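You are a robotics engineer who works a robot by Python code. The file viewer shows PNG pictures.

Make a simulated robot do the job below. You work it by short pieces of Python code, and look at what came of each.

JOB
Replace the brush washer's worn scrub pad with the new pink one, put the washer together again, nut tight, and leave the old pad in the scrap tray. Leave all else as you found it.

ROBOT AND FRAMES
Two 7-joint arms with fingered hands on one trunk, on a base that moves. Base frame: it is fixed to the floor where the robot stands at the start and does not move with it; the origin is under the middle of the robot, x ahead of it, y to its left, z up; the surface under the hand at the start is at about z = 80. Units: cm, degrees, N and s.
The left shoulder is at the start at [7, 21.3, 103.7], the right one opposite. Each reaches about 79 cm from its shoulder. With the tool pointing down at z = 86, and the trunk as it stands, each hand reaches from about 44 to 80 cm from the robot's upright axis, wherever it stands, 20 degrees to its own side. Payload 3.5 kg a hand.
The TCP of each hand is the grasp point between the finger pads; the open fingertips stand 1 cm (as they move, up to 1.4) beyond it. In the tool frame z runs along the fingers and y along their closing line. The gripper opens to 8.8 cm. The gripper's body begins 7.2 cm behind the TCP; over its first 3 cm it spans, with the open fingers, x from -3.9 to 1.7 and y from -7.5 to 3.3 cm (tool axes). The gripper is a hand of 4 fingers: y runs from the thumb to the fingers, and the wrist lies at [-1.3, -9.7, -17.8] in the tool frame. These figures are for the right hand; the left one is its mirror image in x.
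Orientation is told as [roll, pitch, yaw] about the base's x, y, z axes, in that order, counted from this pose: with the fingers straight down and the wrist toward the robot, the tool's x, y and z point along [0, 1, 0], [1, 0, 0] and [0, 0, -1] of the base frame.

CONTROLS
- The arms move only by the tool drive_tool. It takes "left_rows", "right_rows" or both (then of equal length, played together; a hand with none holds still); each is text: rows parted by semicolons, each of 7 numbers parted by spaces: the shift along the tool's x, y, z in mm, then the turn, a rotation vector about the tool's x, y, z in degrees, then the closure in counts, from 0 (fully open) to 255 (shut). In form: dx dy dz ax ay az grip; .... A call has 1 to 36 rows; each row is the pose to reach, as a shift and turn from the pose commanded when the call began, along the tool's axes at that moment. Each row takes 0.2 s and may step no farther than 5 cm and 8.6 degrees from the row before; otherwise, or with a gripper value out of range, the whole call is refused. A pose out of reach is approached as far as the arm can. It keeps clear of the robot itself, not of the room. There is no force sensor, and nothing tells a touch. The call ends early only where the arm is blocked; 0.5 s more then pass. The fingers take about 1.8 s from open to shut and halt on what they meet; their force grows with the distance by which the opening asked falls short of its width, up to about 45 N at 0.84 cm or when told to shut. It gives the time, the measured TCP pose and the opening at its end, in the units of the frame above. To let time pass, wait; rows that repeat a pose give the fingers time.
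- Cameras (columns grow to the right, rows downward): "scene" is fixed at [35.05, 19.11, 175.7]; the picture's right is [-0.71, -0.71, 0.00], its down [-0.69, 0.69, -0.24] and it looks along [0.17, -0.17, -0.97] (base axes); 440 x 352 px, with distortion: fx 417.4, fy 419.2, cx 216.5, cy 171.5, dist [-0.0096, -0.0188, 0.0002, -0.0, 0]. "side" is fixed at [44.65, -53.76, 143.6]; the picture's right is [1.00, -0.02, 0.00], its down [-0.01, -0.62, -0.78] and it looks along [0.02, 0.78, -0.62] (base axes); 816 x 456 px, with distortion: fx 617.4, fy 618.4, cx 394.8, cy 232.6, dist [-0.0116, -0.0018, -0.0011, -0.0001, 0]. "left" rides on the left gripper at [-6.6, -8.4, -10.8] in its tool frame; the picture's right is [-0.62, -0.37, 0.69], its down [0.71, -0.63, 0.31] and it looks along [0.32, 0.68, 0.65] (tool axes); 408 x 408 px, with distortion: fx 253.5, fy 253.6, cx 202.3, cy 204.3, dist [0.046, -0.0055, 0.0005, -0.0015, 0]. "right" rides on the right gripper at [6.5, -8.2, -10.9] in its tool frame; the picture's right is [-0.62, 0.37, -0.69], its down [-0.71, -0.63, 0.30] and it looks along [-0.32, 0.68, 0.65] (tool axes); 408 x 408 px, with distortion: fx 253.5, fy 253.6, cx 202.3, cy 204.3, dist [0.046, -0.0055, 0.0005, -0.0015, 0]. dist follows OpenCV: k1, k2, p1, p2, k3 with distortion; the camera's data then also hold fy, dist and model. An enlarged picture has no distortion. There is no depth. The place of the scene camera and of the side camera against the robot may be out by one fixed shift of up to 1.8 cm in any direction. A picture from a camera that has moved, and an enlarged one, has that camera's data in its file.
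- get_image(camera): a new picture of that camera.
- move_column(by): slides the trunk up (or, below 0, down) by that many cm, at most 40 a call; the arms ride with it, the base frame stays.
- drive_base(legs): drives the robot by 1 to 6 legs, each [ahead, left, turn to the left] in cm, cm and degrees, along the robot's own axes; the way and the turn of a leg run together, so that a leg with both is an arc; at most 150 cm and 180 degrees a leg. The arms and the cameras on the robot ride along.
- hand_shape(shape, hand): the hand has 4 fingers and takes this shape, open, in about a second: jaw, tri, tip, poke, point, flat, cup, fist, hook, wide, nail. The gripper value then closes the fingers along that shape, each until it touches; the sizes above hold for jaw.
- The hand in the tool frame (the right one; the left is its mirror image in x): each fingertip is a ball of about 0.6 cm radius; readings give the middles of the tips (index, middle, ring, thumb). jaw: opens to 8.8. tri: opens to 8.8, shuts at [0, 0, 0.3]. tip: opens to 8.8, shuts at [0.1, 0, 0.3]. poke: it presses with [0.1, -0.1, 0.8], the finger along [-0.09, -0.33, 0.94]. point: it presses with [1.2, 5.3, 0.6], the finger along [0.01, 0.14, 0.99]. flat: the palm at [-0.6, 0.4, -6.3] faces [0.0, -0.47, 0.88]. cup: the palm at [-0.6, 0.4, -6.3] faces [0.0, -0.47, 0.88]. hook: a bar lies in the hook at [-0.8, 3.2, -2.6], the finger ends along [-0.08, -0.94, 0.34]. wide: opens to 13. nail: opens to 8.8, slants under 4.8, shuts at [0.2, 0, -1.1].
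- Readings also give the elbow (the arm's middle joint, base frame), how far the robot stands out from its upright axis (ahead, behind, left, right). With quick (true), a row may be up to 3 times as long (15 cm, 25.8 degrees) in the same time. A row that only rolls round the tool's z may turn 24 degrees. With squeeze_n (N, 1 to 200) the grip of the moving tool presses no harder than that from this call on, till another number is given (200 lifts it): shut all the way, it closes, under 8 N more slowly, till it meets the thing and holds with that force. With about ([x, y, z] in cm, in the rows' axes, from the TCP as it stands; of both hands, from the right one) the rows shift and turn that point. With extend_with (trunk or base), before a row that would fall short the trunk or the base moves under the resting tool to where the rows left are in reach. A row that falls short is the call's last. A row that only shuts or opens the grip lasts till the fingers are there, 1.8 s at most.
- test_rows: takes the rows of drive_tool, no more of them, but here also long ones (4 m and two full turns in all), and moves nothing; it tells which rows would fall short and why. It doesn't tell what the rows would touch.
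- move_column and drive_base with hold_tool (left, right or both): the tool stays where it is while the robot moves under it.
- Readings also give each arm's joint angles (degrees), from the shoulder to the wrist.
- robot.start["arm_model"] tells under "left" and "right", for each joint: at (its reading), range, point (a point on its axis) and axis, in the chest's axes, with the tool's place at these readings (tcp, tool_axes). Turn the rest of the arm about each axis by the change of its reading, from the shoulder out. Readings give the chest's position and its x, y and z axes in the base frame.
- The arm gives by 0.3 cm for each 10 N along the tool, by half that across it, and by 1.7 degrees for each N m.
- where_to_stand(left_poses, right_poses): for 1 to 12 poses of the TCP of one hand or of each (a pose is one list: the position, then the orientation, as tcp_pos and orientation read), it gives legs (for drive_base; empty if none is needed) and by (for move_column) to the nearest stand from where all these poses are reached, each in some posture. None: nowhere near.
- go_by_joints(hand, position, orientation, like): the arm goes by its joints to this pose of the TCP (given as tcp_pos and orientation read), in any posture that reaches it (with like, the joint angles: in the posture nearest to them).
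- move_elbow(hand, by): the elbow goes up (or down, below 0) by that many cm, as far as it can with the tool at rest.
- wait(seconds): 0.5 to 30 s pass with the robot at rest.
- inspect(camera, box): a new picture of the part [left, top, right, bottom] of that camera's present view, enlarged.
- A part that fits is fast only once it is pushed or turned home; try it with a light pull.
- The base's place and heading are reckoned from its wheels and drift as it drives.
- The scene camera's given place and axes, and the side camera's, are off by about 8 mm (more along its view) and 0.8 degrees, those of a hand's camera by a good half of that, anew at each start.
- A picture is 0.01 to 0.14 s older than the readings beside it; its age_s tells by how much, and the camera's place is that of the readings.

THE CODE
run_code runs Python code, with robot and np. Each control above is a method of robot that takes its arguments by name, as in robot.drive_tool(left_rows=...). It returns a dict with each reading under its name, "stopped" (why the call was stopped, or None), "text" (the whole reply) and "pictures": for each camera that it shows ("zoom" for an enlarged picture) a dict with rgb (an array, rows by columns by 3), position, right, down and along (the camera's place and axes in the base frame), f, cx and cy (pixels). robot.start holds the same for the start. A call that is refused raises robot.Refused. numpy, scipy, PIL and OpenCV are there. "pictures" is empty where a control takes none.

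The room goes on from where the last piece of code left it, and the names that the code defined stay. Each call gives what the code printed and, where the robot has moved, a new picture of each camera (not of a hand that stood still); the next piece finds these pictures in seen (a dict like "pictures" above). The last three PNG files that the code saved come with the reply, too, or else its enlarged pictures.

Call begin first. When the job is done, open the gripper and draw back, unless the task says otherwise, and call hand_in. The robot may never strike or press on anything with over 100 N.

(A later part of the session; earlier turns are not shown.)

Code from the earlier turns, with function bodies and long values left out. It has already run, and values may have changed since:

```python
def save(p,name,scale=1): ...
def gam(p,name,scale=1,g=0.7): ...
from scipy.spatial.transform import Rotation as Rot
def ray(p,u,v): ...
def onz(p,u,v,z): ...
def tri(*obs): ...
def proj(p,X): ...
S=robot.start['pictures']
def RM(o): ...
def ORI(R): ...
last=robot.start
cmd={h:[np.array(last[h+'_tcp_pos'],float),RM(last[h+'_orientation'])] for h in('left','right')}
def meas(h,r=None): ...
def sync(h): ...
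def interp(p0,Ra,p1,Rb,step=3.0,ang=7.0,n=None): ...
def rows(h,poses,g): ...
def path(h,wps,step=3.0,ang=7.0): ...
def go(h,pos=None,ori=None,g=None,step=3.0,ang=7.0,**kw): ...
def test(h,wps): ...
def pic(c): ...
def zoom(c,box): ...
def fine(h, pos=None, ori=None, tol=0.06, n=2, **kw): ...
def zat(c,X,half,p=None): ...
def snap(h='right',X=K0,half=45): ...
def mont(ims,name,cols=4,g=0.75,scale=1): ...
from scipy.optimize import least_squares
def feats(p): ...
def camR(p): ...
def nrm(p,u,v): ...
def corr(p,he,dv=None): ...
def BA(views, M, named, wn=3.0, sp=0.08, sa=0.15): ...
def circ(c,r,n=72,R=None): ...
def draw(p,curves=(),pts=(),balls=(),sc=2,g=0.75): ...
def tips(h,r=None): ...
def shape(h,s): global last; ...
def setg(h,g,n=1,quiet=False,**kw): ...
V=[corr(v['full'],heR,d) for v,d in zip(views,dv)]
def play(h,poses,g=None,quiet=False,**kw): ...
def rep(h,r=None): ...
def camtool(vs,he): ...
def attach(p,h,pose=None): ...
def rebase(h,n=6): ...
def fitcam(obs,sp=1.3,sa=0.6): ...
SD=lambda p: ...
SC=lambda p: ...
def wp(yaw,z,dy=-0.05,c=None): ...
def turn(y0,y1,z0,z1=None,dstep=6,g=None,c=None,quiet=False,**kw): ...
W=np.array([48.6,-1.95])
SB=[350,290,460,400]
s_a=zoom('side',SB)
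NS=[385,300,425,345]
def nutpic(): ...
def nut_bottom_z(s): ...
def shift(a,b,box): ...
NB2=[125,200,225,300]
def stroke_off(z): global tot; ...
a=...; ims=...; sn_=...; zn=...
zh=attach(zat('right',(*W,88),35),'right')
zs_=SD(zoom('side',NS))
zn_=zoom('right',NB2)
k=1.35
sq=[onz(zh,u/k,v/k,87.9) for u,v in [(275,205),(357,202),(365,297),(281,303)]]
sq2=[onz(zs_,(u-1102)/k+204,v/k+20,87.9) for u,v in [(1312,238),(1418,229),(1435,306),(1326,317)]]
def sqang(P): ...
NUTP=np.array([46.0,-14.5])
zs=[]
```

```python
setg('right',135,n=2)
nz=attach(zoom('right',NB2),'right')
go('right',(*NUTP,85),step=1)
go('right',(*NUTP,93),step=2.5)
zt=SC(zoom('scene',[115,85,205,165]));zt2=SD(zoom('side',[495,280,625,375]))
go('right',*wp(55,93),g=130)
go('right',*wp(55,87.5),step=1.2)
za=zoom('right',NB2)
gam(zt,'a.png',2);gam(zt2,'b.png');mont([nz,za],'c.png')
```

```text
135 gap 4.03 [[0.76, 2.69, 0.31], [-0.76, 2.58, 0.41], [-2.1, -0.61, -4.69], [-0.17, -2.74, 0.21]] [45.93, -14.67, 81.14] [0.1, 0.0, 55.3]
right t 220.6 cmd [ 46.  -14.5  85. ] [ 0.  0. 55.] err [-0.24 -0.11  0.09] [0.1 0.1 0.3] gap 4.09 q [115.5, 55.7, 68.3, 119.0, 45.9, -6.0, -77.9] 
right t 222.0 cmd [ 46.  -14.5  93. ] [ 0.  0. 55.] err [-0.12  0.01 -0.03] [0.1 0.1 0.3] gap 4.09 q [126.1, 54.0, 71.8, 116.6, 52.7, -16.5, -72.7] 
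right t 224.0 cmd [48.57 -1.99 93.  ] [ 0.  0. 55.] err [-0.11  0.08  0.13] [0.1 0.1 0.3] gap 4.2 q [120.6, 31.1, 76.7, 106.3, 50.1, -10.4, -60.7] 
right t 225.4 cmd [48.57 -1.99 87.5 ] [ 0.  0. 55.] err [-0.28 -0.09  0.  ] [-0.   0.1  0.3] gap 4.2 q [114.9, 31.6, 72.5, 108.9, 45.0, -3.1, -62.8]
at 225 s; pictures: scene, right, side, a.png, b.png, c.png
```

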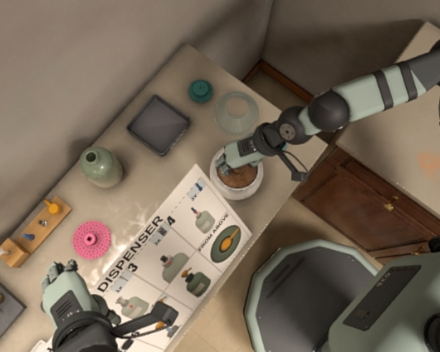

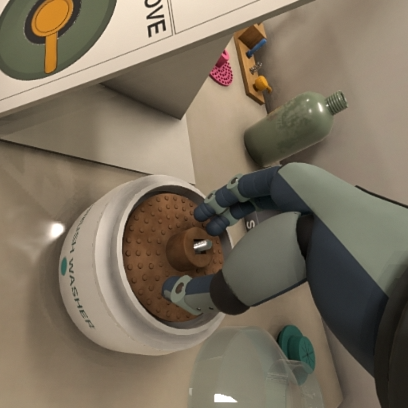

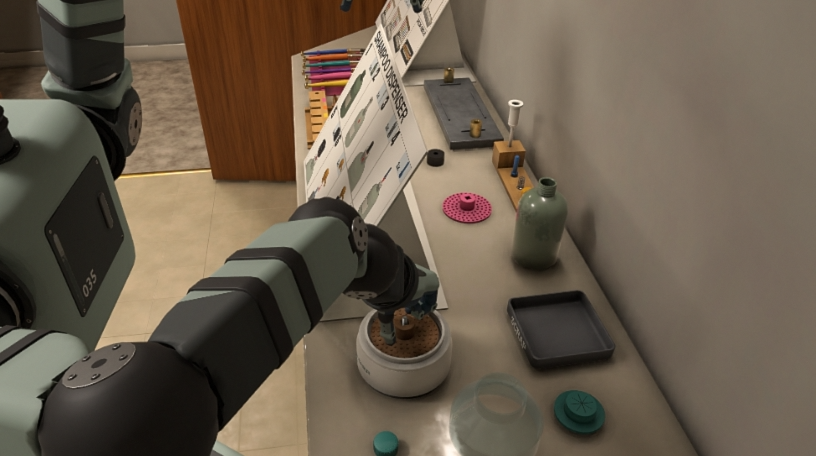

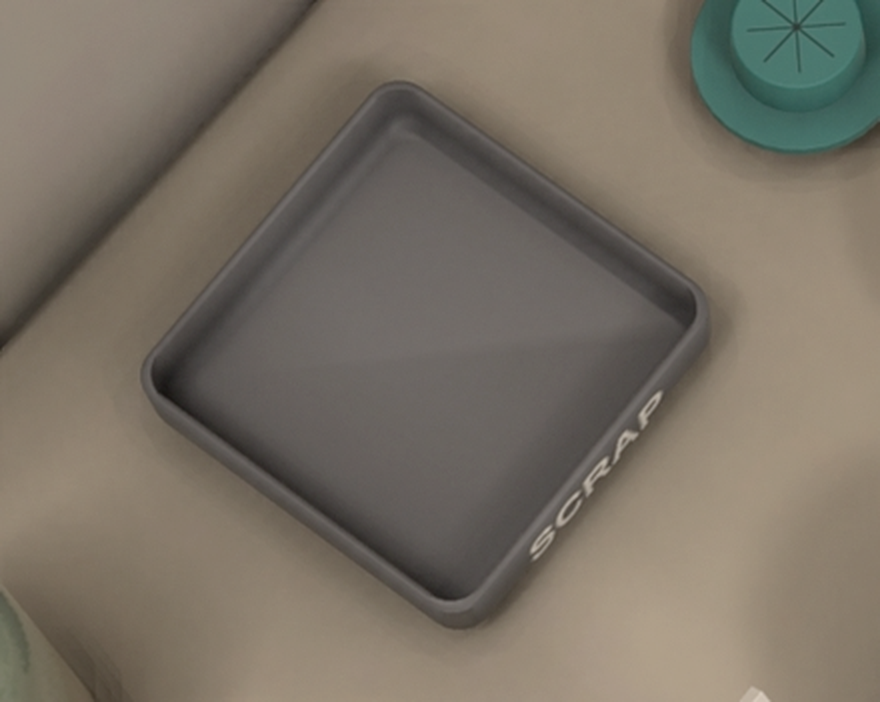

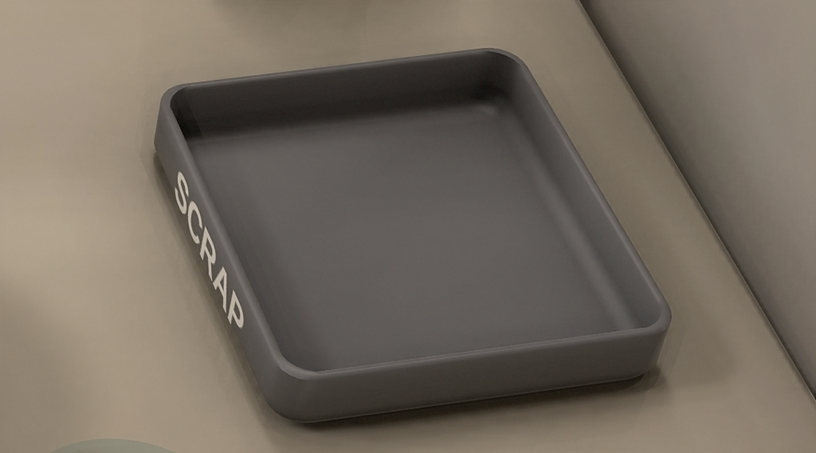

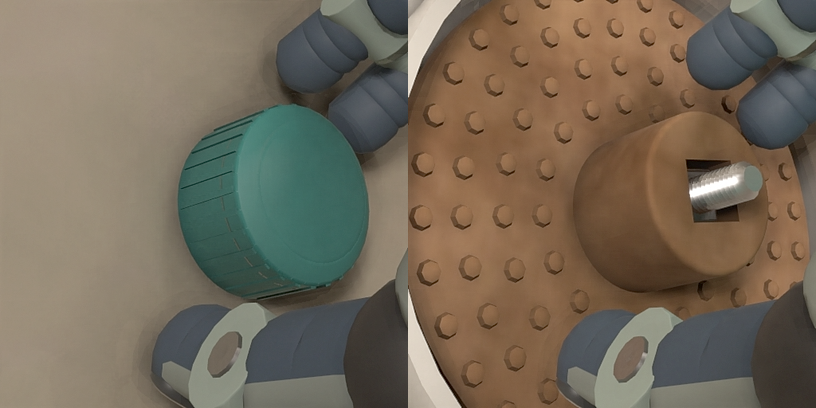

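```python
T=[tri((zt,u/2,v/2),(zt2,a,b)) for u,v,a,b in [(400,85,668,320),(702,292,292,374),(455,606,170,90),(146,375,508,52)]]
print(T);TRAY=np.mean([t[0] for t in T],0);print(TRAY)
pad_open_ref=za
print('stud top',onz(attach(za,'right'),751-408,181,88.85))
setg('right',255,squeeze_n=10)
pad_ref=zoom('right',NB2);pad_ref_big=zoom('right',[90,160,270,340])
zs=[pad_ref]
for z in (88.0,89.0,90.2):
    go('right',wp(55,z)[0],step=0.25);zs.append(zoom('right',NB2))
mont(zs,'a.png');gam(zoom('side',SB),'b.png',1.5)
```

```text
[(array([76.19, -1.72, 82.29]), [0.01, 0.01]), (array([65.65, -3.39, 82.34]), [0.2, 0.2]), (array([64.07,  7.47, 82.25]), [0.03, 0.03]), (array([74.72,  8.97, 82.22]), [0.1, 0.1])]
[70.16  2.83 82.28]
stud top [48.67 -1.93 88.85]
255 gap 2.03 [[0.78, 1.65, 0.27], [-0.78, 1.67, 0.28], [-2.07, -0.56, -5.05], [-0.03, -1.56, 0.19]] [48.3, -2.03, 87.54] [0.1, 0.0, 55.3]
right t 228.0 cmd [48.57 -1.99 88.  ] [ 0.  0. 55.] err [-0.19  0.   -0.14] [-0.   0.1  0.3] gap 1.96 q [115.4, 31.3, 72.7, 108.6, 45.3, -3.7, -62.5] 
right t 229.2 cmd [48.57 -1.99 89.  ] [ 0.  0. 55.] err [-0.05 -0.15 -0.13] [0.1 0.1 0.3] gap 1.95 q [115.7, 31.6, 74.3, 108.1, 46.8, -4.8, -62.5] 
right t 230.7 cmd [48.57 -1.99 90.2 ] [ 0.  0. 55.] err [-0.02 -0.02 -0.04] [-0.   0.1  0.3] gap 1.95 q [117.2, 31.3, 74.8, 107.4, 47.6, -6.5, -62.1]
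at 231 s; pictures: scene, right, side, a.png, b.png
```

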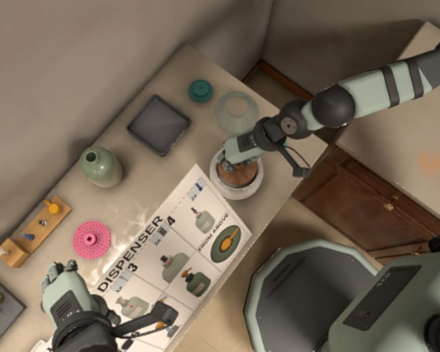

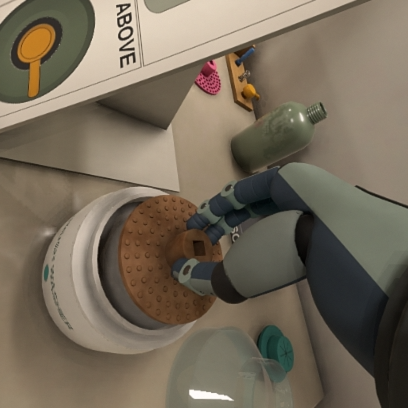

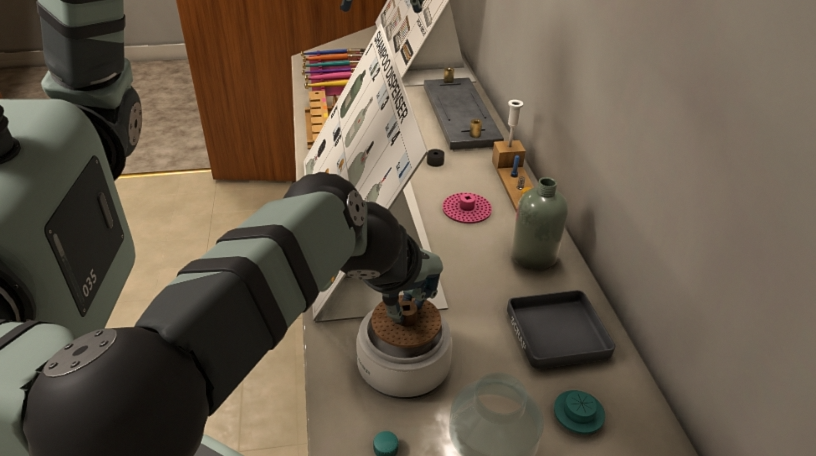

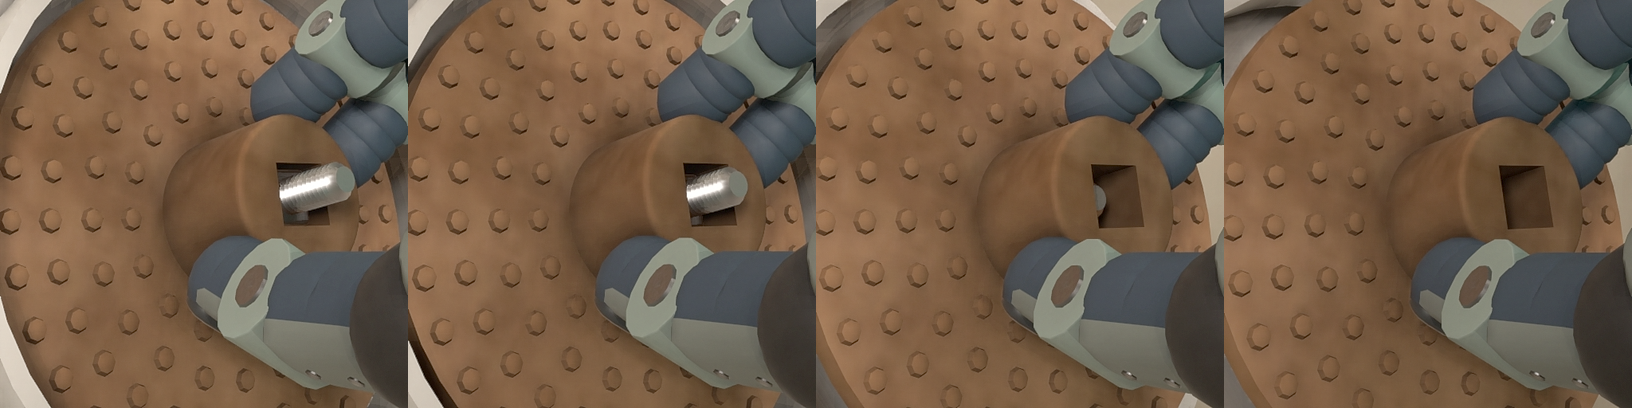

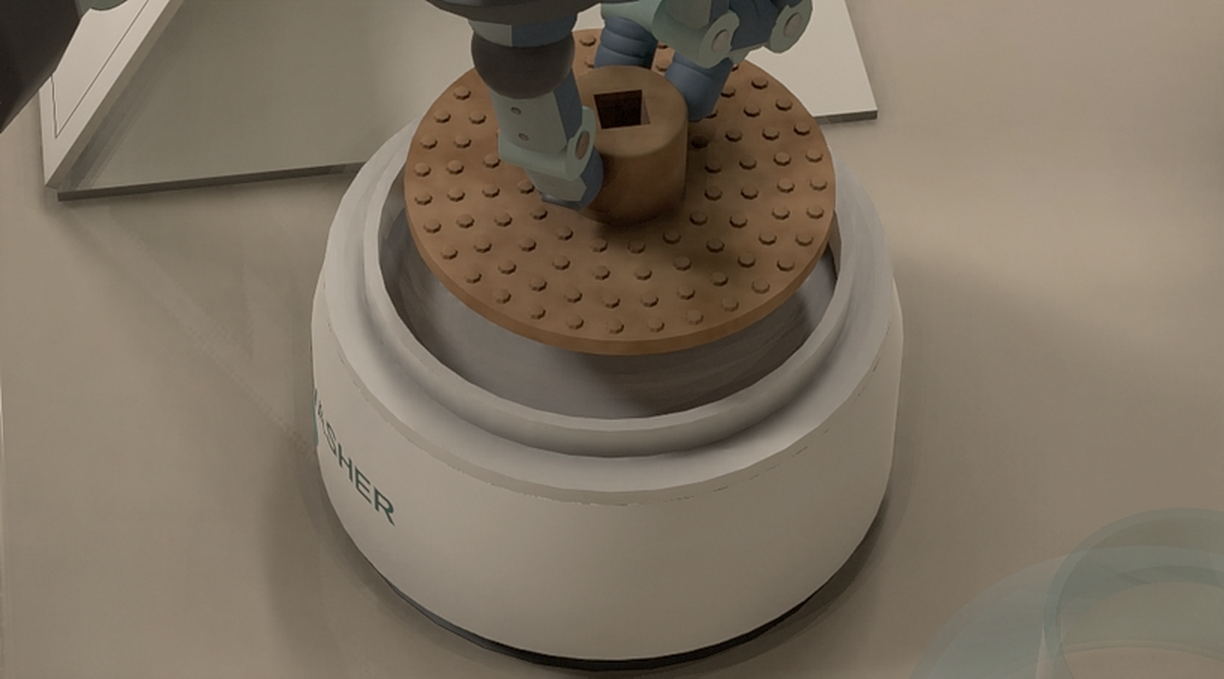

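```python
go('right',wp(55,93)[0],step=0.6)
test('right',[((60,-3,93),(0,0,50)),((66,-1,93),(0,0,35)),((70.1,2.8,90),(0,0,25)),((70.1,2.8,82.1),None)])
play('right',path('right',[((60,-3,93),(0,0,50)),((66,-1,92),(0,0,35)),((70.1,2.8,88),(0,0,25))],step=2.0))
print(last['right_elbow'],last['chest position'])
gam(zat('side',(70,2.8,84),55),'a.png',1.3);gam(zoom('scene',[115,85,205,165]),'b.png',1.6)
```

```text
right t 232.0 cmd [48.57 -1.99 93.  ] [ 0.  0. 55.] err [-0.11  0.   -0.26] [0.1 0.1 0.2] gap 1.96 q [120.5, 31.1, 75.9, 106.3, 49.3, -10.1, -60.9] 
every row is in reach
right fingertips at the last pose, as now bent (base frame): [[71.0, 4.2, 81.8], [71.8, 2.9, 81.8], [70.6, 0.8, 87.7], [68.5, 2.2, 81.9]]
right t 235.4 cmd [70.1  2.8 88. ] [ 0.  0. 25.] err [ 0.21  0.25 -0.08] [ 0.2 -0.1  0.3] gap 1.99 q [100.9, -18.0, 39.3, 14.9, 36.2, -38.5, -47.4] 
[34.38, -10.28, 106.73] [0.37, 0.07, 103.63]
at 235 s; pictures: scene, right, side, a.png, b.png
```

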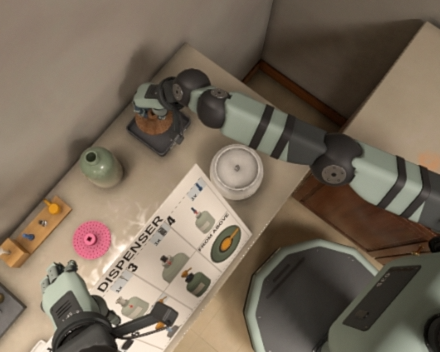

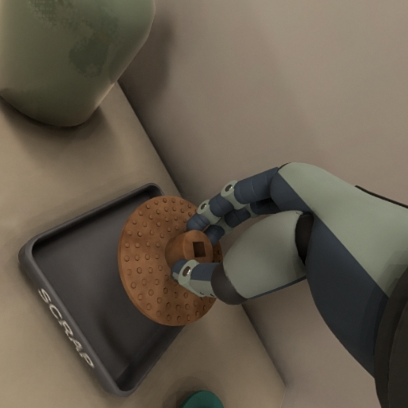

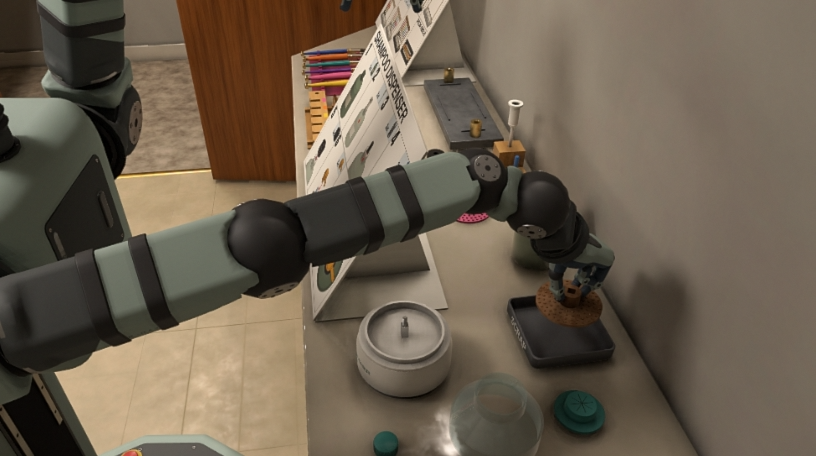

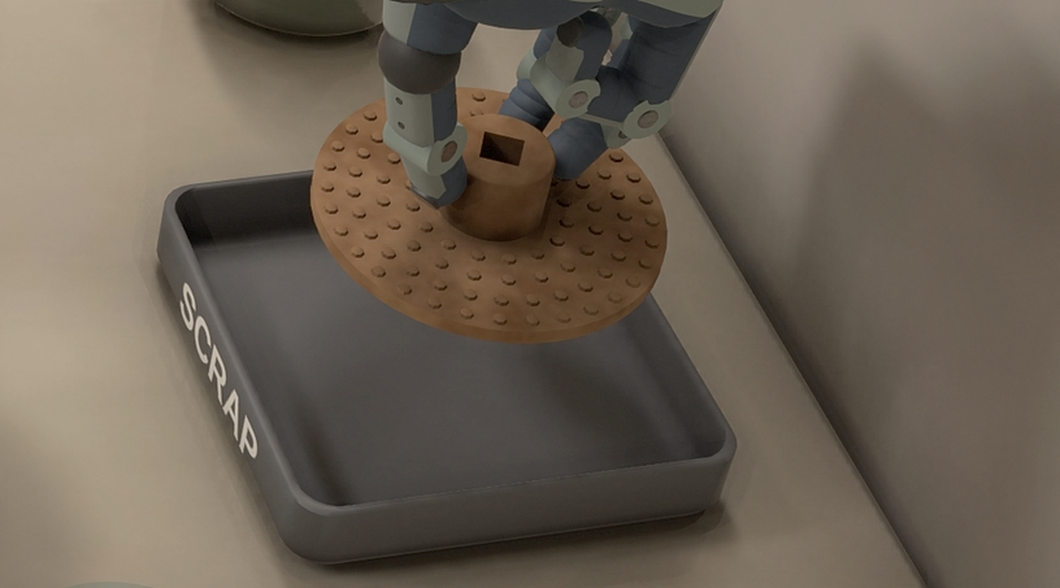

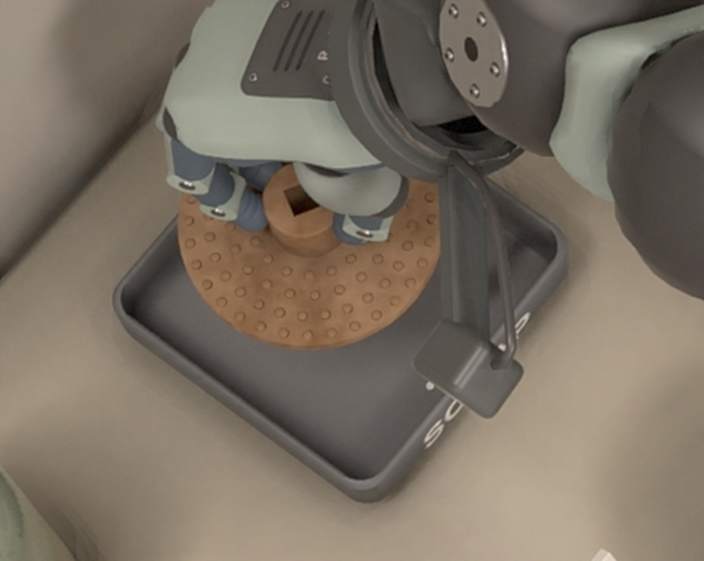

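```python
TP=np.array([69.9,2.55])
go('right',(*TP,84.5),step=1.2)
print(tri((SD(zat('side',(70,2.8,84),55)),0,0),(SC(zoom('scene',[115,85,205,165])),0,0))[1])
zs=[zoom('right',[60,150,280,370])]
for z in (83.0,82.4,82.1):
    go('right',(*TP,z),step=0.4);zs.append(zoom('right',[60,150,280,370]))
mont(zs,'a.png');gam(zat('side',(70,2.8,82),55),'b.png',1.3)
```

```text
right t 237.1 cmd [69.9   2.55 84.5 ] [ 0.  0. 25.] err [ 0.01 -0.27 -0.19] [-0.  -0.1  0.2] gap 2.05 q [101.5, -12.1, 47.2, 27.9, 36.8, -26.5, -49.8] 
[10.07, 10.07]
right t 238.3 cmd [69.9   2.55 83.  ] [ 0.  0. 25.] err [-0.09  0.03 -0.27] [-0.  -0.1  0.3] gap 2.05 q [100.2, -11.9, 47.3, 28.6, 35.9, -24.9, -49.6] 
right t 239.2 cmd [69.9   2.55 82.4 ] [ 0.  0. 25.] err [-0.14 -0.01  0.21] [ 0.1 -0.4  0.2] gap 2.05 q [99.7, -12.0, 47.0, 28.1, 35.5, -24.9, -49.5] 
right t 239.7 cmd [69.9   2.55 82.1 ] [ 0.  0. 25.] err [-0.13  0.01  0.48] [ 0.1 -0.5  0.2] gap 1.98 q [99.5, -12.1, 46.8, 27.9, 35.3, -24.8, -49.5]
at 240 s; pictures: scene, right, side, a.png, b.png
```

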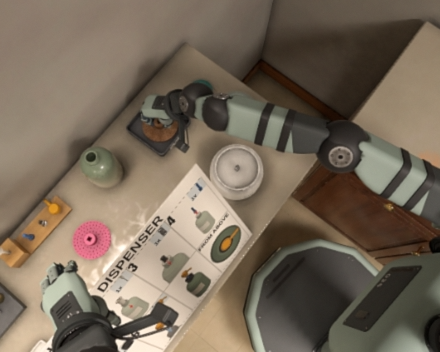

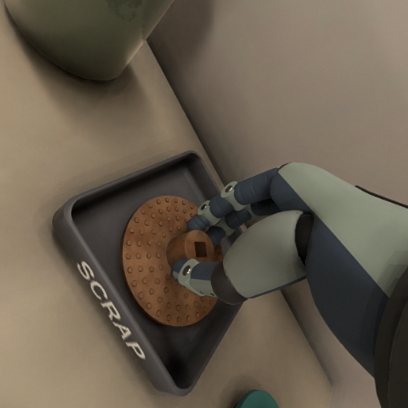

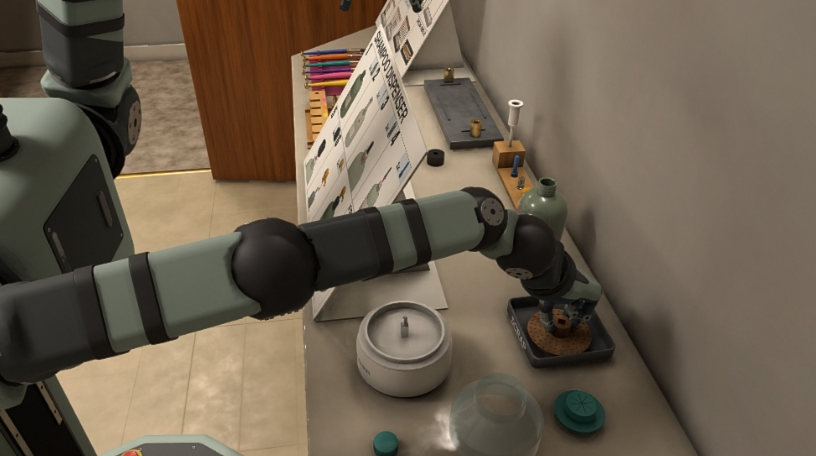

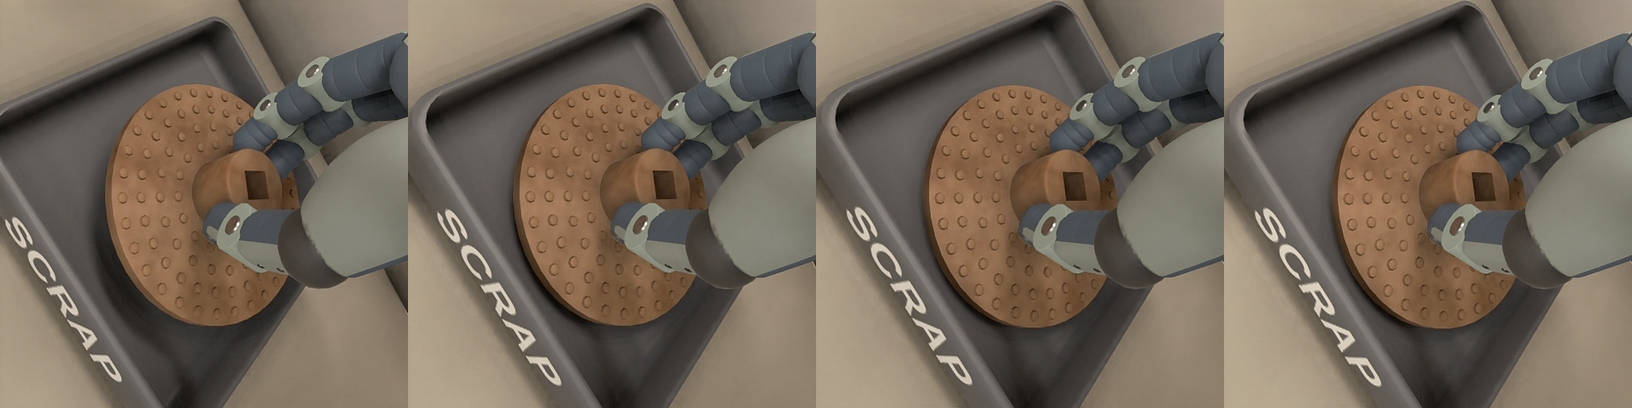

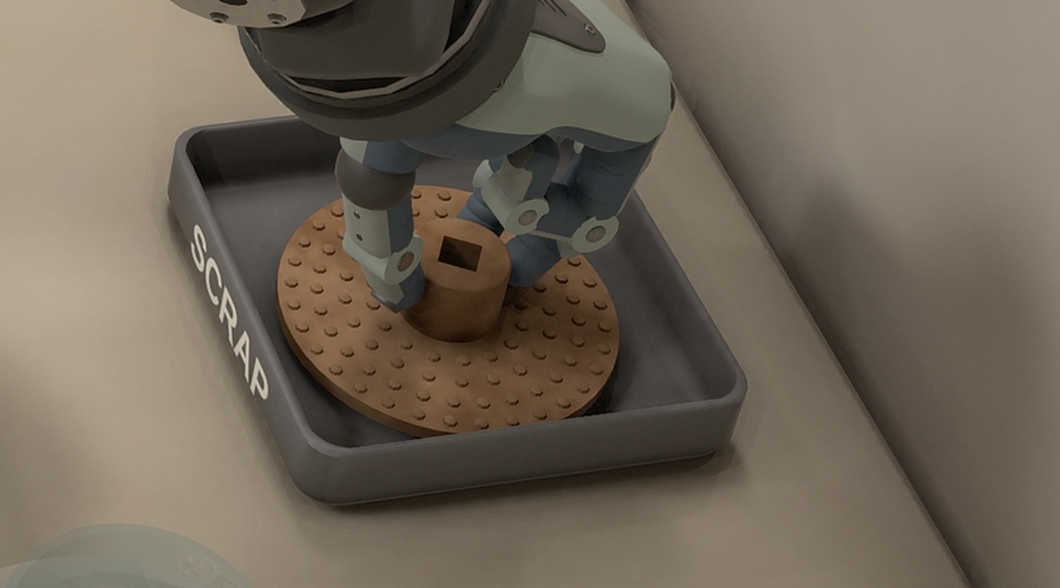

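```python
go('right',(*TP,82.45),step=0.4)
setg('right',135,n=2)
go('right',(*TP,87),step=1.2)
play('right',path('right',[((66,-1,93),(0,0,35)),((60,-3,95),(0,0,50)),wp(55,94)],step=2.5))
h1=attach(zat('right',(*W,87.3),34),'right')
turn(55,20,94,dstep=8)
h2=attach(zat('right',(*W,87.3),34),'right');sd1=SD(zoom('side',NS))
go('right',(52,-13,100),(0,0,45))
sc1=SC(zat('scene',(*W,87.3),18));sd2=SD(zoom('side',[385,305,425,345]))
mont([h1,h2,sd2['rgb'][20:428,204:612],sc1],'a.png',cols=2,scale=1.7)
```

```text
right t 240.2 cmd [69.9   2.55 82.45] [ 0.  0. 25.] err [-0.12  0.02  0.16] [-0.1 -0.4  0.1] gap 1.98 q [99.6, -12.2, 46.7, 27.7, 35.4, -25.2, -49.4] 
135 gap 4.12 [[0.64, 2.73, 0.42], [-0.8, 2.73, 0.19], [-2.14, -0.6, -4.72], [0.03, -2.76, 0.23]] [69.81, 2.54, 82.42] [-0.2, 0.0, 25.2]
right t 243.0 cmd [69.9   2.55 87.  ] [ 0.  0. 25.] err [-0.13  0.02 -0.06] [-0.1 -0.2  0.2] gap 4.17 q [105.0, -12.0, 46.9, 29.2, 37.8, -28.6, -48.6] 
right t 246.5 cmd [48.57 -1.99 94.  ] [ 0.  0. 55.] err [-0.04  0.05 -0.06] [ 0.1  0.  -0.1] gap 4.17 q [133.0, 27.4, 59.7, 107.3, 34.9, -15.2, -54.3] 
right t 247.9 cmd [48.55 -1.97 94.  ] [ 0.  0. 20.] err [-0.19  0.13  0.07] [ 0.3  0.1 -0. ] gap 4.17 q [137.4, 18.0, 62.2, 112.1, 51.5, -1.5, -14.0] 
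right t 249.5 cmd [ 52. -13. 100.] [ 0.  0. 45.] err [-0.03  0.1   0.14] [-0.   0.3  0.2] gap 4.17 q [141.4, 37.9, 55.2, 100.0, 43.2, -26.0, -60.7]
at 250 s; pictures: scene, right, side, a.png
```

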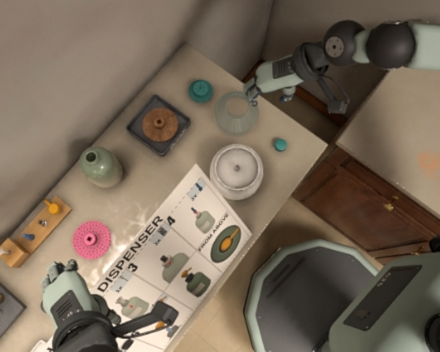

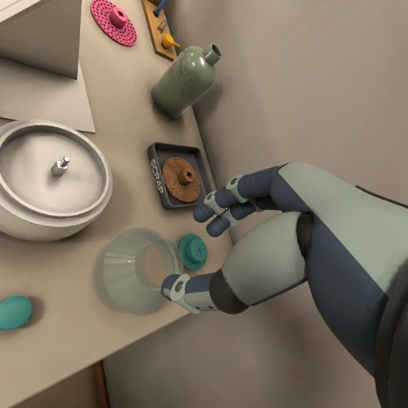

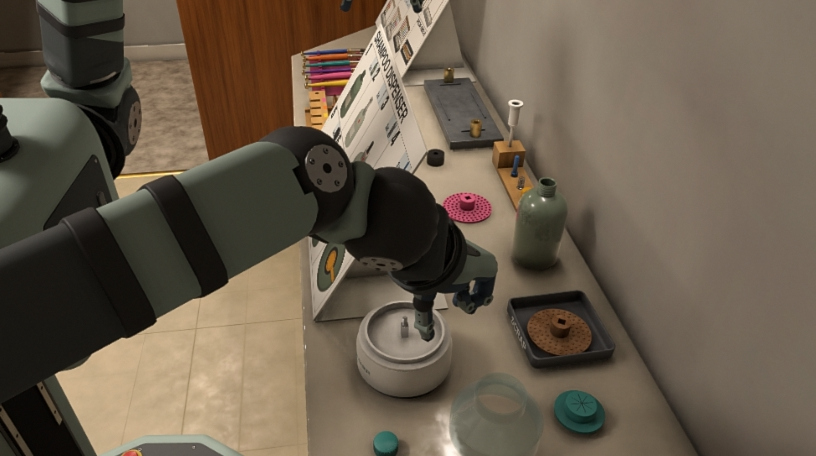

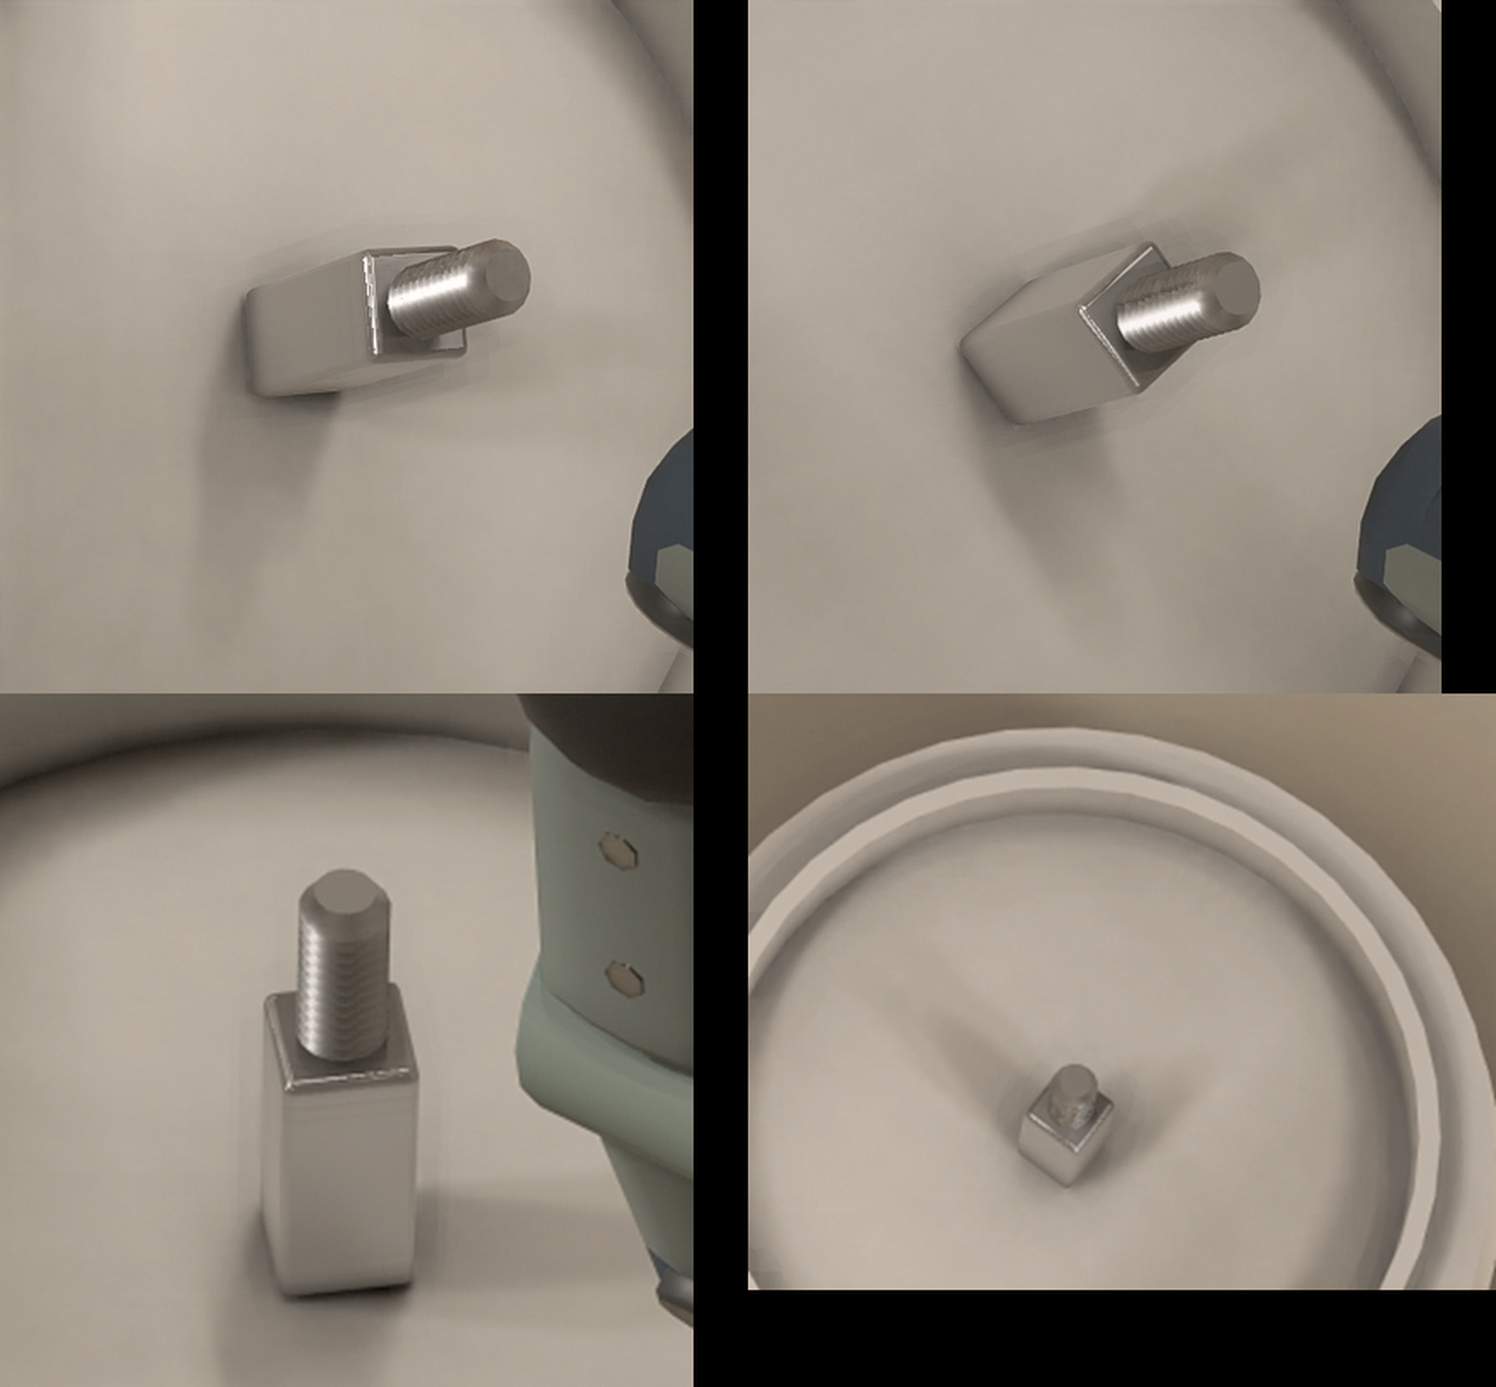

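```python
k=1.7
sh=[onz(h1,u/k,v/k,87.5) for u,v in [(367,253),(460,247),(466,352),(375,355)]];print(sqang(sh))
sh=[onz(sd2,u/k+204,(v-694)/k+20,87.5) for u,v in [(267,997),(397,986),(416,1073),(288,1086)]];print(sqang(sh))
print('stud',tri((h1,506/k,277/k),(h2,(1237-748)/k,289/k),(sd2,343/k+204,(892-694)/k+20),(sc1,(1076-748)/k,(1080-694)/k)))
pS=SD(pic('side'));pL=S['left']
print('card far top',tri((pS,381,23),(pL,165,381),(V[2],291,9)))
print('white tube',tri((pS,516,103),(pL,196,226),(V[0],169,24)))
print('yellow',tri((SC(S['scene']),53,208),(pL,264,191)))
print('black nut',onz(pS,436,153,82))
print('wall',[onz(SC(S['scene']),*q,80) for q in [(187,43),(100,135),(10,235)]])
AM=robot.start['arm_model']
def fk(h,q,chest=(0.3,0.05,103.6)):
    m=AM[h];R=np.eye(3);t=np.zeros(3);pts=[]
    for i in range(7):
        p=np.array(m['point'][i]);a=np.array(m['axis'][i]);a=a/np.linalg.norm(a)
        pts.append(R@p+t)
        Ri=Rot.from_rotvec(a*(q[i]-m['at'][i]),degrees=True).as_matrix()
        t=t+R@(p-Ri@p);R=R@Ri
    A=np.array(m['tool_axes']).T;U,_,Vt=np.linalg.svd(A)
    return np.array(pts)+chest,R@np.array(m['tcp'])+t+chest,R@U@Vt
print(fk('right',last['right_joint angles']),last['right_tcp_pos'],last['right_elbow'])
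print(robot.where_to_stand(left_poses=[[61.07,32.45,81.8,0,0,-90]])['text'])
for yw in (-45,-60,-75,-90,-110):
    print(yw);test('left',[((61,32.45,115),(0,0,yw)),((61,32.45,81.8),None)])
```

```text
(np.float64(6.678006247236662), np.float64(0.8104249097035081), array([48.65, -1.88, 87.5 ]))
(np.float64(6.704711778349047), np.float64(0.8046325654612378), array([48.62, -1.99, 87.5 ]))
stud (array([48.61, -1.92, 88.79]), [0.03, 0.1, 0.02, 0.1])
card far top (array([ 45.88,  49.53, 105.8 ]), [0.61, 0.23, 0.49])
white tube (array([70.  , 45.51, 93.15]), [0.37, 0.49, 0.18])
yellow (array([72.73, 33.46, 80.99]), [0.54, 0.54])
black nut [56.68 47.3  82.  ]
wall [array([ 82.02, -17.75,  80.  ]), array([78.95, 14.61, 80.  ]), array([75.33, 45.25, 80.  ])]
(array([[  7.04, -14.52, 103.63],
       [  7.04, -21.27, 103.63],
       [ 11.39, -26.71, 109.09],
       [ 23.72, -37.53, 121.97],
       [ 40.21, -22.46, 122.25],
       [ 45.82, -20.75, 118.01],
       [ 48.17, -18.41, 113.62]]), array([ 51.81, -12.99, 100.24]), array([[-0.71,  0.71,  0.  ],
       [ 0.71,  0.71,  0.  ],
       [-0.  ,  0.  , -1.  ]])) [51.97, -12.9, 100.14] [23.9, -37.51, 122.15]
legs: [[15.0, 0.0, 0.0]]
by: 0.0
-45
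left hand would fall short: row 6 (row 6: the arm would meet the robot's body; short by 0.3 cm and 1.0 degrees; another posture of the arm reaches the last pose; with extend_with the robot looks for a place from which the rows are in reach)
left fingertips at the last pose, as now bent (base frame): [[64.0, 28.6, 81.6], [65.1, 29.5, 81.5], [66.1, 30.5, 81.8], [57.4, 36.0, 81.7]]
-60
left hand would fall short: row 8, 9 (row 8: the arm is stretched; short by 2.1 cm and 8.0 degrees; another posture of the arm reaches the last pose; with extend_with the robot looks for a place from which the rows are in reach)
left fingertips at the last pose, as now bent (base frame): [[63.0, 27.9, 81.6], [64.2, 28.6, 81.5], [65.4, 29.3, 81.8], [58.4, 36.8, 81.7]]
-75
left hand would fall short: row 7, 8, 9, 10, 11, 12, 13 (row 7: the arm would meet the robot's body; short by 0.4 cm and 2.0 degrees; another posture of the arm reaches the last pose; with extend_with the robot looks for a place from which the rows are in reach)
left fingertips at the last pose, as now bent (base frame): [[61.7, 27.6, 81.6], [63.1, 27.8, 81.5], [64.5, 28.2, 81.8], [59.6, 37.3, 81.7]]
-90
left hand would fall short: row 8, 9, 10, 11, 12, 13, 14, 15, 16, 17 (row 8: the arm would meet the robot's body; short by 0.9 cm and 5.0 degrees; another posture of the arm reaches the last pose; with extend_with the robot looks for a place from which the rows are in reach)
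left fingertips at the last pose, as now bent (base frame): [[60.4, 27.5, 81.6], [61.8, 27.4, 81.5], [63.2, 27.4, 81.8], [60.9, 37.4, 81.7]]
-110
left hand would fall short: row 8, 9, 10, 11, 12, 13, 14, 15, 16, 17, 18, 19, 20 (row 8: the arm would meet the robot's body; short by 0.7 cm and 5.0 degrees; no clear posture reaches the last pose from here; it does with the base 10.0 cm ahead and 0.0 to the left; it does with the tool turned by [13.0, -27.0, 0.0] degrees about the base axes; with extend_with the robot looks for a place from which the rows are in reach)
left fingertips at the last pose, as now bent (base frame): [[58.8, 28.0, 81.6], [60.1, 27.4, 81.5], [61.4, 26.9, 81.8], [62.6, 37.1, 81.7]]
at 250 s; pictures: scene, side
```

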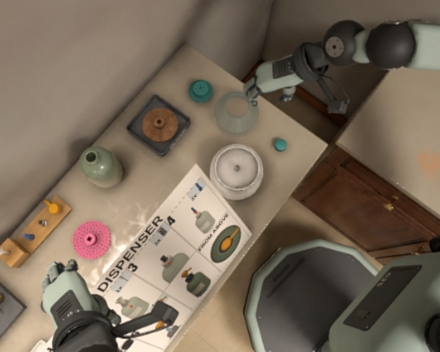

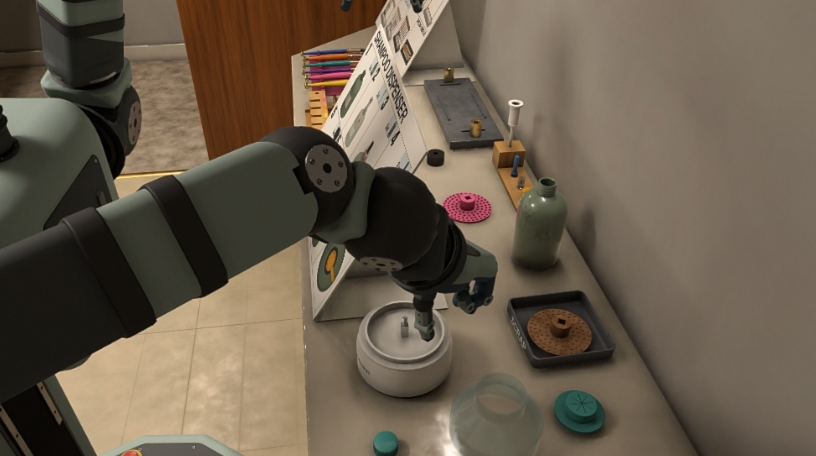

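```python
C1=np.array([51.2,7.06,106.7]);C2=np.array([46.6,49.0,106.6]);C0=np.array([36.2,5.7,80.3])
cu=(C2-C1);cl=np.linalg.norm(cu);cu/=cl;cv=(C0-C1);cv-=cu*(cv@cu);cw=np.linalg.norm(cv);cv/=cw
def dcard(P):
    d=P-C1;a=np.clip(d@cu,0,cl);b=np.clip(d@cv,0,cw)
    d1=np.linalg.norm(d-a[:,None]*cu-b[:,None]*cv,axis=1)
    # rear strut
    S0=C1+cv*6;S1=np.array([53.5,12,80.3]);sv=S1-S0;sv-=cu*(sv@cu);sw=np.linalg.norm(sv);sv=sv/sw
    d=P-S0;a=np.clip(d@cu,4,cl-4);b=np.clip(d@sv,0,sw)
    return np.minimum(d1,np.linalg.norm(d-a[:,None]*cu-b[:,None]*sv,axis=1))
def dcyl(P,c,r,top):
    dr=np.maximum(np.linalg.norm(P[:,:2]-c,axis=1)-r,0);return np.hypot(dr,np.maximum(P[:,2]-top,0))
def dwall(P): return (80.3-0.107*P[:,1])-P[:,0]
def hand_spheres(h,p,R):
    s=1 if h=='right' else -1
    L=[((6.7,-9,-12.3),2.6),((3,-9,-14.5),1.8),((-1.3,-9.7,-17.8),4.8),((-1.2,-6,-13),4.6),((-1,-2.5,-9),3.8),((-1,1.5,-7),3.2),((-1,3,-4),2.4),((0,-4,-4),1.8),((0,3,-1),1.5),((0,-3,-1),1.2)]
    return np.array([p+R@(np.array(c)*[s,1,1]) for c,r in L]),np.array([r for c,r in L])
def spheres(h,q,chest):
    pts,p,R=fk(h,q,chest);C,r=hand_spheres(h,p,R);C=list(C);r=list(r)
    for a,b,rad,n in [(1,3,5.2,6),(3,4,4.6,8),(4,5,4.6,3)]:
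        for t in np.linspace(0,1,n): C.append(pts[a]*(1-t)+pts[b]*t);r.append(rad)
    C+= [pts[3],pts[5]];r+=[6.2,5.2]
    return np.array(C),np.array(r)
def clear(C,r):
    return np.array([(dcard(C)-r).min(),(dcyl(C,(70.1,19.4),3.8,94.2)-r).min(),(dcyl(C,(70.3,45.3),1.6,94.5)-r).min(),(dwall(C)-r).min()])
def ik(h,p,R,q0,chest,elb=None,w=0.02):
    lo,hi=np.array(AM[h]['range']).T;lo=lo+2;hi=hi-2
    def f(q):
        pts,pp,RR=fk(h,q,chest)
        o=[pp-p,Rot.from_matrix(RR@R.T).as_rotvec(degrees=True)*0.3]
        o.append((q-q0)*0.001 if elb is None else (pts[3]-elb)*w)
        return np.concatenate(o)
    s=least_squares(f,np.clip(q0,lo+.1,hi-.1),bounds=(lo,hi),max_nfev=40)
    return s.x,np.linalg.norm(s.fun[:6])
PAD=np.array([61.07,32.45])
import time;t0=time.time()
for dx,dy in [(0,0),(6,0),(6,10),(12,0),(12,10)]:
    res=[]
    for dz in (8,16,24):
        for yw in (-45,-60,-75,-90,-105):
            ch=(0.3+dx,dy,103.6+dz)
            q,e=ik('left',np.array([*PAD,81.8]),RM((0,0,yw)),np.array([110,10,-30,50,-20,-40,60.]),ch,elb=np.array([30,35,170.]),w=0.004)
            if e<0.3:
                c=clear(*spheres('left',q,ch));res.append((round(c.min(),1),dz,yw,c.round(1),q.round()))
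    res.sort(key=lambda a:-a[0]);print(dx,dy,time.time()-t0)
    for r_ in res[:4]: print('  ',r_)
```

```text
0 0 1.4590098857879639
   (np.float64(-3.2), 16, -60, array([-3.2,  6.6,  7. , 11. ]), array([ 83.,  32.,  32.,  34., -15., -51., -83.]))
   (np.float64(-3.4), 8, -60, array([-3.4,  6.6,  7. , 11. ]), array([100.,  33.,  16.,  49., -24., -48., -72.]))
   (np.float64(-3.8), 8, -75, array([-3.8,  6.5,  5.5, 10.8]), array([  92.,   32.,   35.,   34.,    1.,  -67., -103.]))
   (np.float64(-4.3), 8, -45, array([-4.3,  7. ,  8.6, 10.7]), array([107.,  26.,  -6.,  59., -38., -28., -48.]))
6 0 2.8931078910827637
   (np.float64(-2.4), 24, -75, array([-2.4,  6.5,  5.5, 10.8]), array([  70.,   32.,   47.,   30.,    2.,  -57., -117.]))
   (np.float64(-2.5), 16, -90, array([-2.5,  6.7,  3.4,  8.3]), array([  86.,   34.,   29.,   41.,  -10.,  -66., -112.]))
   (np.float64(-2.6), 16, -60, array([-2.6,  6.6,  7. , 11. ]), array([ 96.,  29.,  -7.,  58., -47., -27., -63.]))
   (np.float64(-2.6), 24, -45, array([-2.6,  7. ,  8.6, 10.7]), array([ 82.,  24., -11.,  50., -48.,  -9., -47.]))
6 10 4.638808250427246
   (np.float64(-0.2), 16, -75, array([-0.2,  6.5,  5.5, 10.8]), array([ 98.,  21.,   2.,  64., -38., -32., -74.]))
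   (np.float64(-0.6), 16, -60, array([-0.6,  6.6,  7. , 11. ]), array([102.,  20.,  -1.,  74., -35., -17., -66.]))
   (np.float64(-0.6), 24, -60, array([-0.6,  6.6,  7. , 11. ]), array([ 85.,  18.,   0.,  57., -39., -16., -63.]))
   (np.float64(-0.7), 16, -90, array([-0.7,  6.7,  3.4,  8.3]), array([ 91.,  20.,   4.,  48., -46., -46., -76.]))
12 0 6.381277084350586
   (np.float64(1.6), 16, -105, array([1.6, 7.1, 2. , 5.9]), array([  95.,   33.,    8.,   56.,  -33.,  -62., -109.]))
   (np.float64(1.2), 16, -90, array([1.2, 6.7, 3.4, 8.3]), array([ 99.,  35.,   4.,  64., -35., -49., -99.]))
   (np.float64(1.2), 24, -105, array([1.2, 7.1, 2. , 5.9]), array([  75.,   32.,   25.,   37.,  -19.,  -67., -121.]))
   (np.float64(0.9), 8, -105, array([0.9, 7.1, 2. , 5.9]), array([ 112.,   34.,    2.,   68.,  -28.,  -64., -110.]))
12 10 7.853474855422974
   (np.float64(3.4), 16, -90, array([3.6, 6.7, 3.4, 8.3]), array([103.,  23.,   2.,  77., -34., -35., -94.]))
   (np.float64(3.4), 24, -90, array([3.6, 6.7, 3.4, 8.3]), array([ 86.,  23.,   7.,  61., -36., -35., -93.]))
   (np.float64(2.7), 8, -90, array([2.7, 6.7, 3.4, 8.3]), array([116.,  18., -10.,  84., -46., -36., -84.]))
   (np.float64(2.7), 24, -75, array([ 2.7,  6.5,  5.5, 10.8]), array([ 90.,  23.,   4.,  70., -36., -21., -85.]))
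at 250 s; pictures: none, as the robot has not moved
```

```python
test('right',[((38,-20,102),(0,0,45)),((32,-22,100),(0,10,50))])
for dx,dy in [(0,30),(0,40),(4,20),(4,30),(4,40),(8,15),(8,25),(8,35),(14,14)]:
    res=[]
    for dz in (0,8,16,24):
        for yw in (-60,-75,-90,-105):
          for el in ([30,35,170.],[30,120,140.]):
            ch=(0.3+dx,dy,103.6+dz)
            q,e=ik('left',np.array([*PAD,81.8]),RM((0,0,yw)),np.array([110,10,-10,50,-20,-40,-60.]),ch,elb=np.array(el),w=0.004)
            if e<0.3:
                c=clear(*spheres('left',q,ch));res.append((round(float(c.min()),1),dz,yw,c.round(1),q.round()))
    res.sort(key=lambda a:-a[0]);print(dx,dy)
    for r_ in res[:3]: print('  ',r_)
```

```text
every row is in reach
right fingertips at the last pose, as now bent (base frame): [[33.1, -19.6, 99.1], [34.2, -20.6, 99.2], [33.7, -23.3, 104.6], [30.2, -24.2, 100.2]]
0 30
   (-2.2, 16, -60, array([-2.2,  6.6,  7. , 11. ]), array([ 93.,  -7.,   0.,  50., -30., -16., -37.]))
   (-2.5, 8, -60, array([-2.5,  6.6,  7. , 11. ]), array([107.,  -8.,  -2.,  62., -34., -16., -33.]))
   (-2.5, 16, -75, array([-2.5,  6.5,  5.5, 10.8]), array([ 84.,   4.,  44.,  41.,   8., -38., -91.]))
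0 40
   (-3.0, 0, -75, array([-3. ,  6.5,  5.5, 10.8]), array([107., -10.,  23.,  46., -18., -42., -48.]))
   (-3.1, 0, -90, array([-3.1,  6.7,  3.4,  8.3]), array([ 97., -11.,  36.,  27.,  -2., -62., -75.]))
   (-3.2, 8, -60, array([-3.2,  6.6,  7. , 11. ]), array([102., -17.,   5.,  50., -25., -21., -27.]))
4 20
   (0.2, 16, -75, array([ 0.2,  6.5,  5.5, 10.8]), array([ 97.,   9.,   4.,  61., -36., -26., -64.]))
   (-0.1, 16, -60, array([-0.1,  6.6,  7. , 11. ]), array([101.,   3.,  -5.,  71., -37.,  -9., -50.]))
   (-0.3, 16, -75, array([-0.3,  6.5,  5.5, 10.8]), array([  91.,   24.,   44.,   65.,   10.,  -31., -101.]))
4 30
   (0.5, 16, -75, array([ 0.5,  6.5,  5.5, 10.8]), array([ 95.,  -6.,  -1.,  56., -38., -19., -50.]))
   (0.2, 16, -60, array([ 0.2,  6.6,  7. , 11. ]), array([100., -11.,  -6.,  67., -34.,  -4., -37.]))
   (-0.0, 16, -90, array([-0. ,  6.7,  3.4,  8.3]), array([  86.,    7.,   47.,   49.,   13.,  -42., -106.]))
4 40
   (-0.6, 16, -60, array([-0.6,  6.6,  7. , 11. ]), array([ 96., -21.,  -1.,  56., -25.,  -8., -28.]))
   (-0.7, 8, -75, array([-0.7,  6.5,  5.5, 10.8]), array([ 96.,   1.,  55.,  59.,  21., -26., -86.]))
   (-0.8, 8, -90, array([-0.8,  6.7,  3.4,  8.3]), array([ 96.,  -5.,  44.,  48.,  10., -43., -89.]))
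8 15
   (2.0, 16, -90, array([2. , 6.7, 3.4, 8.3]), array([ 98.,  18.,   8.,  66., -32., -38., -87.]))
   (2.0, 16, -105, array([2.2, 7.1, 2. , 5.9]), array([  94.,   20.,   20.,   59.,  -17.,  -54., -107.]))
   (2.0, 16, -105, array([2.3, 7.1, 2. , 5.9]), array([  92.,   24.,   37.,   60.,   10.,  -54., -127.]))
8 25
   (3.1, 16, -90, array([3.1, 6.7, 3.4, 8.3]), array([ 98.,   1.,   1.,  65., -41., -27., -70.]))
   (2.8, 16, -75, array([ 2.8,  6.5,  5.5, 10.8]), array([102.,  -4.,  -7.,  74., -43., -10., -57.]))
   (2.8, 24, -75, array([ 2.8,  6.5,  5.5, 10.8]), array([ 86.,  -2.,  -5.,  58., -40., -11., -58.]))
8 35
   (2.9, 16, -90, array([2.9, 6.7, 3.4, 8.3]), array([ 95., -11.,   1.,  57., -40., -24., -57.]))
   (2.8, 16, -75, array([ 2.8,  6.5,  5.5, 10.8]), array([100., -17.,  -7.,  67., -40.,  -7., -43.]))
   (2.6, 16, -90, array([2.6, 6.7, 3.4, 8.3]), array([  86.,    8.,   58.,   61.,   24.,  -29., -110.]))
14 14
   (3.4, 8, -90, array([4.3, 6.7, 3.4, 8.3]), array([120.,  15.,  -6.,  94., -39., -30., -88.]))
   (3.4, 16, -90, array([5. , 6.7, 3.4, 8.3]), array([106.,  17.,  -2.,  85., -37., -26., -92.]))
   (3.4, 16, -90, array([4. , 6.7, 3.4, 8.3]), array([  99.,   39.,   37.,   88.,   11.,  -31., -119.]))
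at 250 s; pictures: scene, side
```

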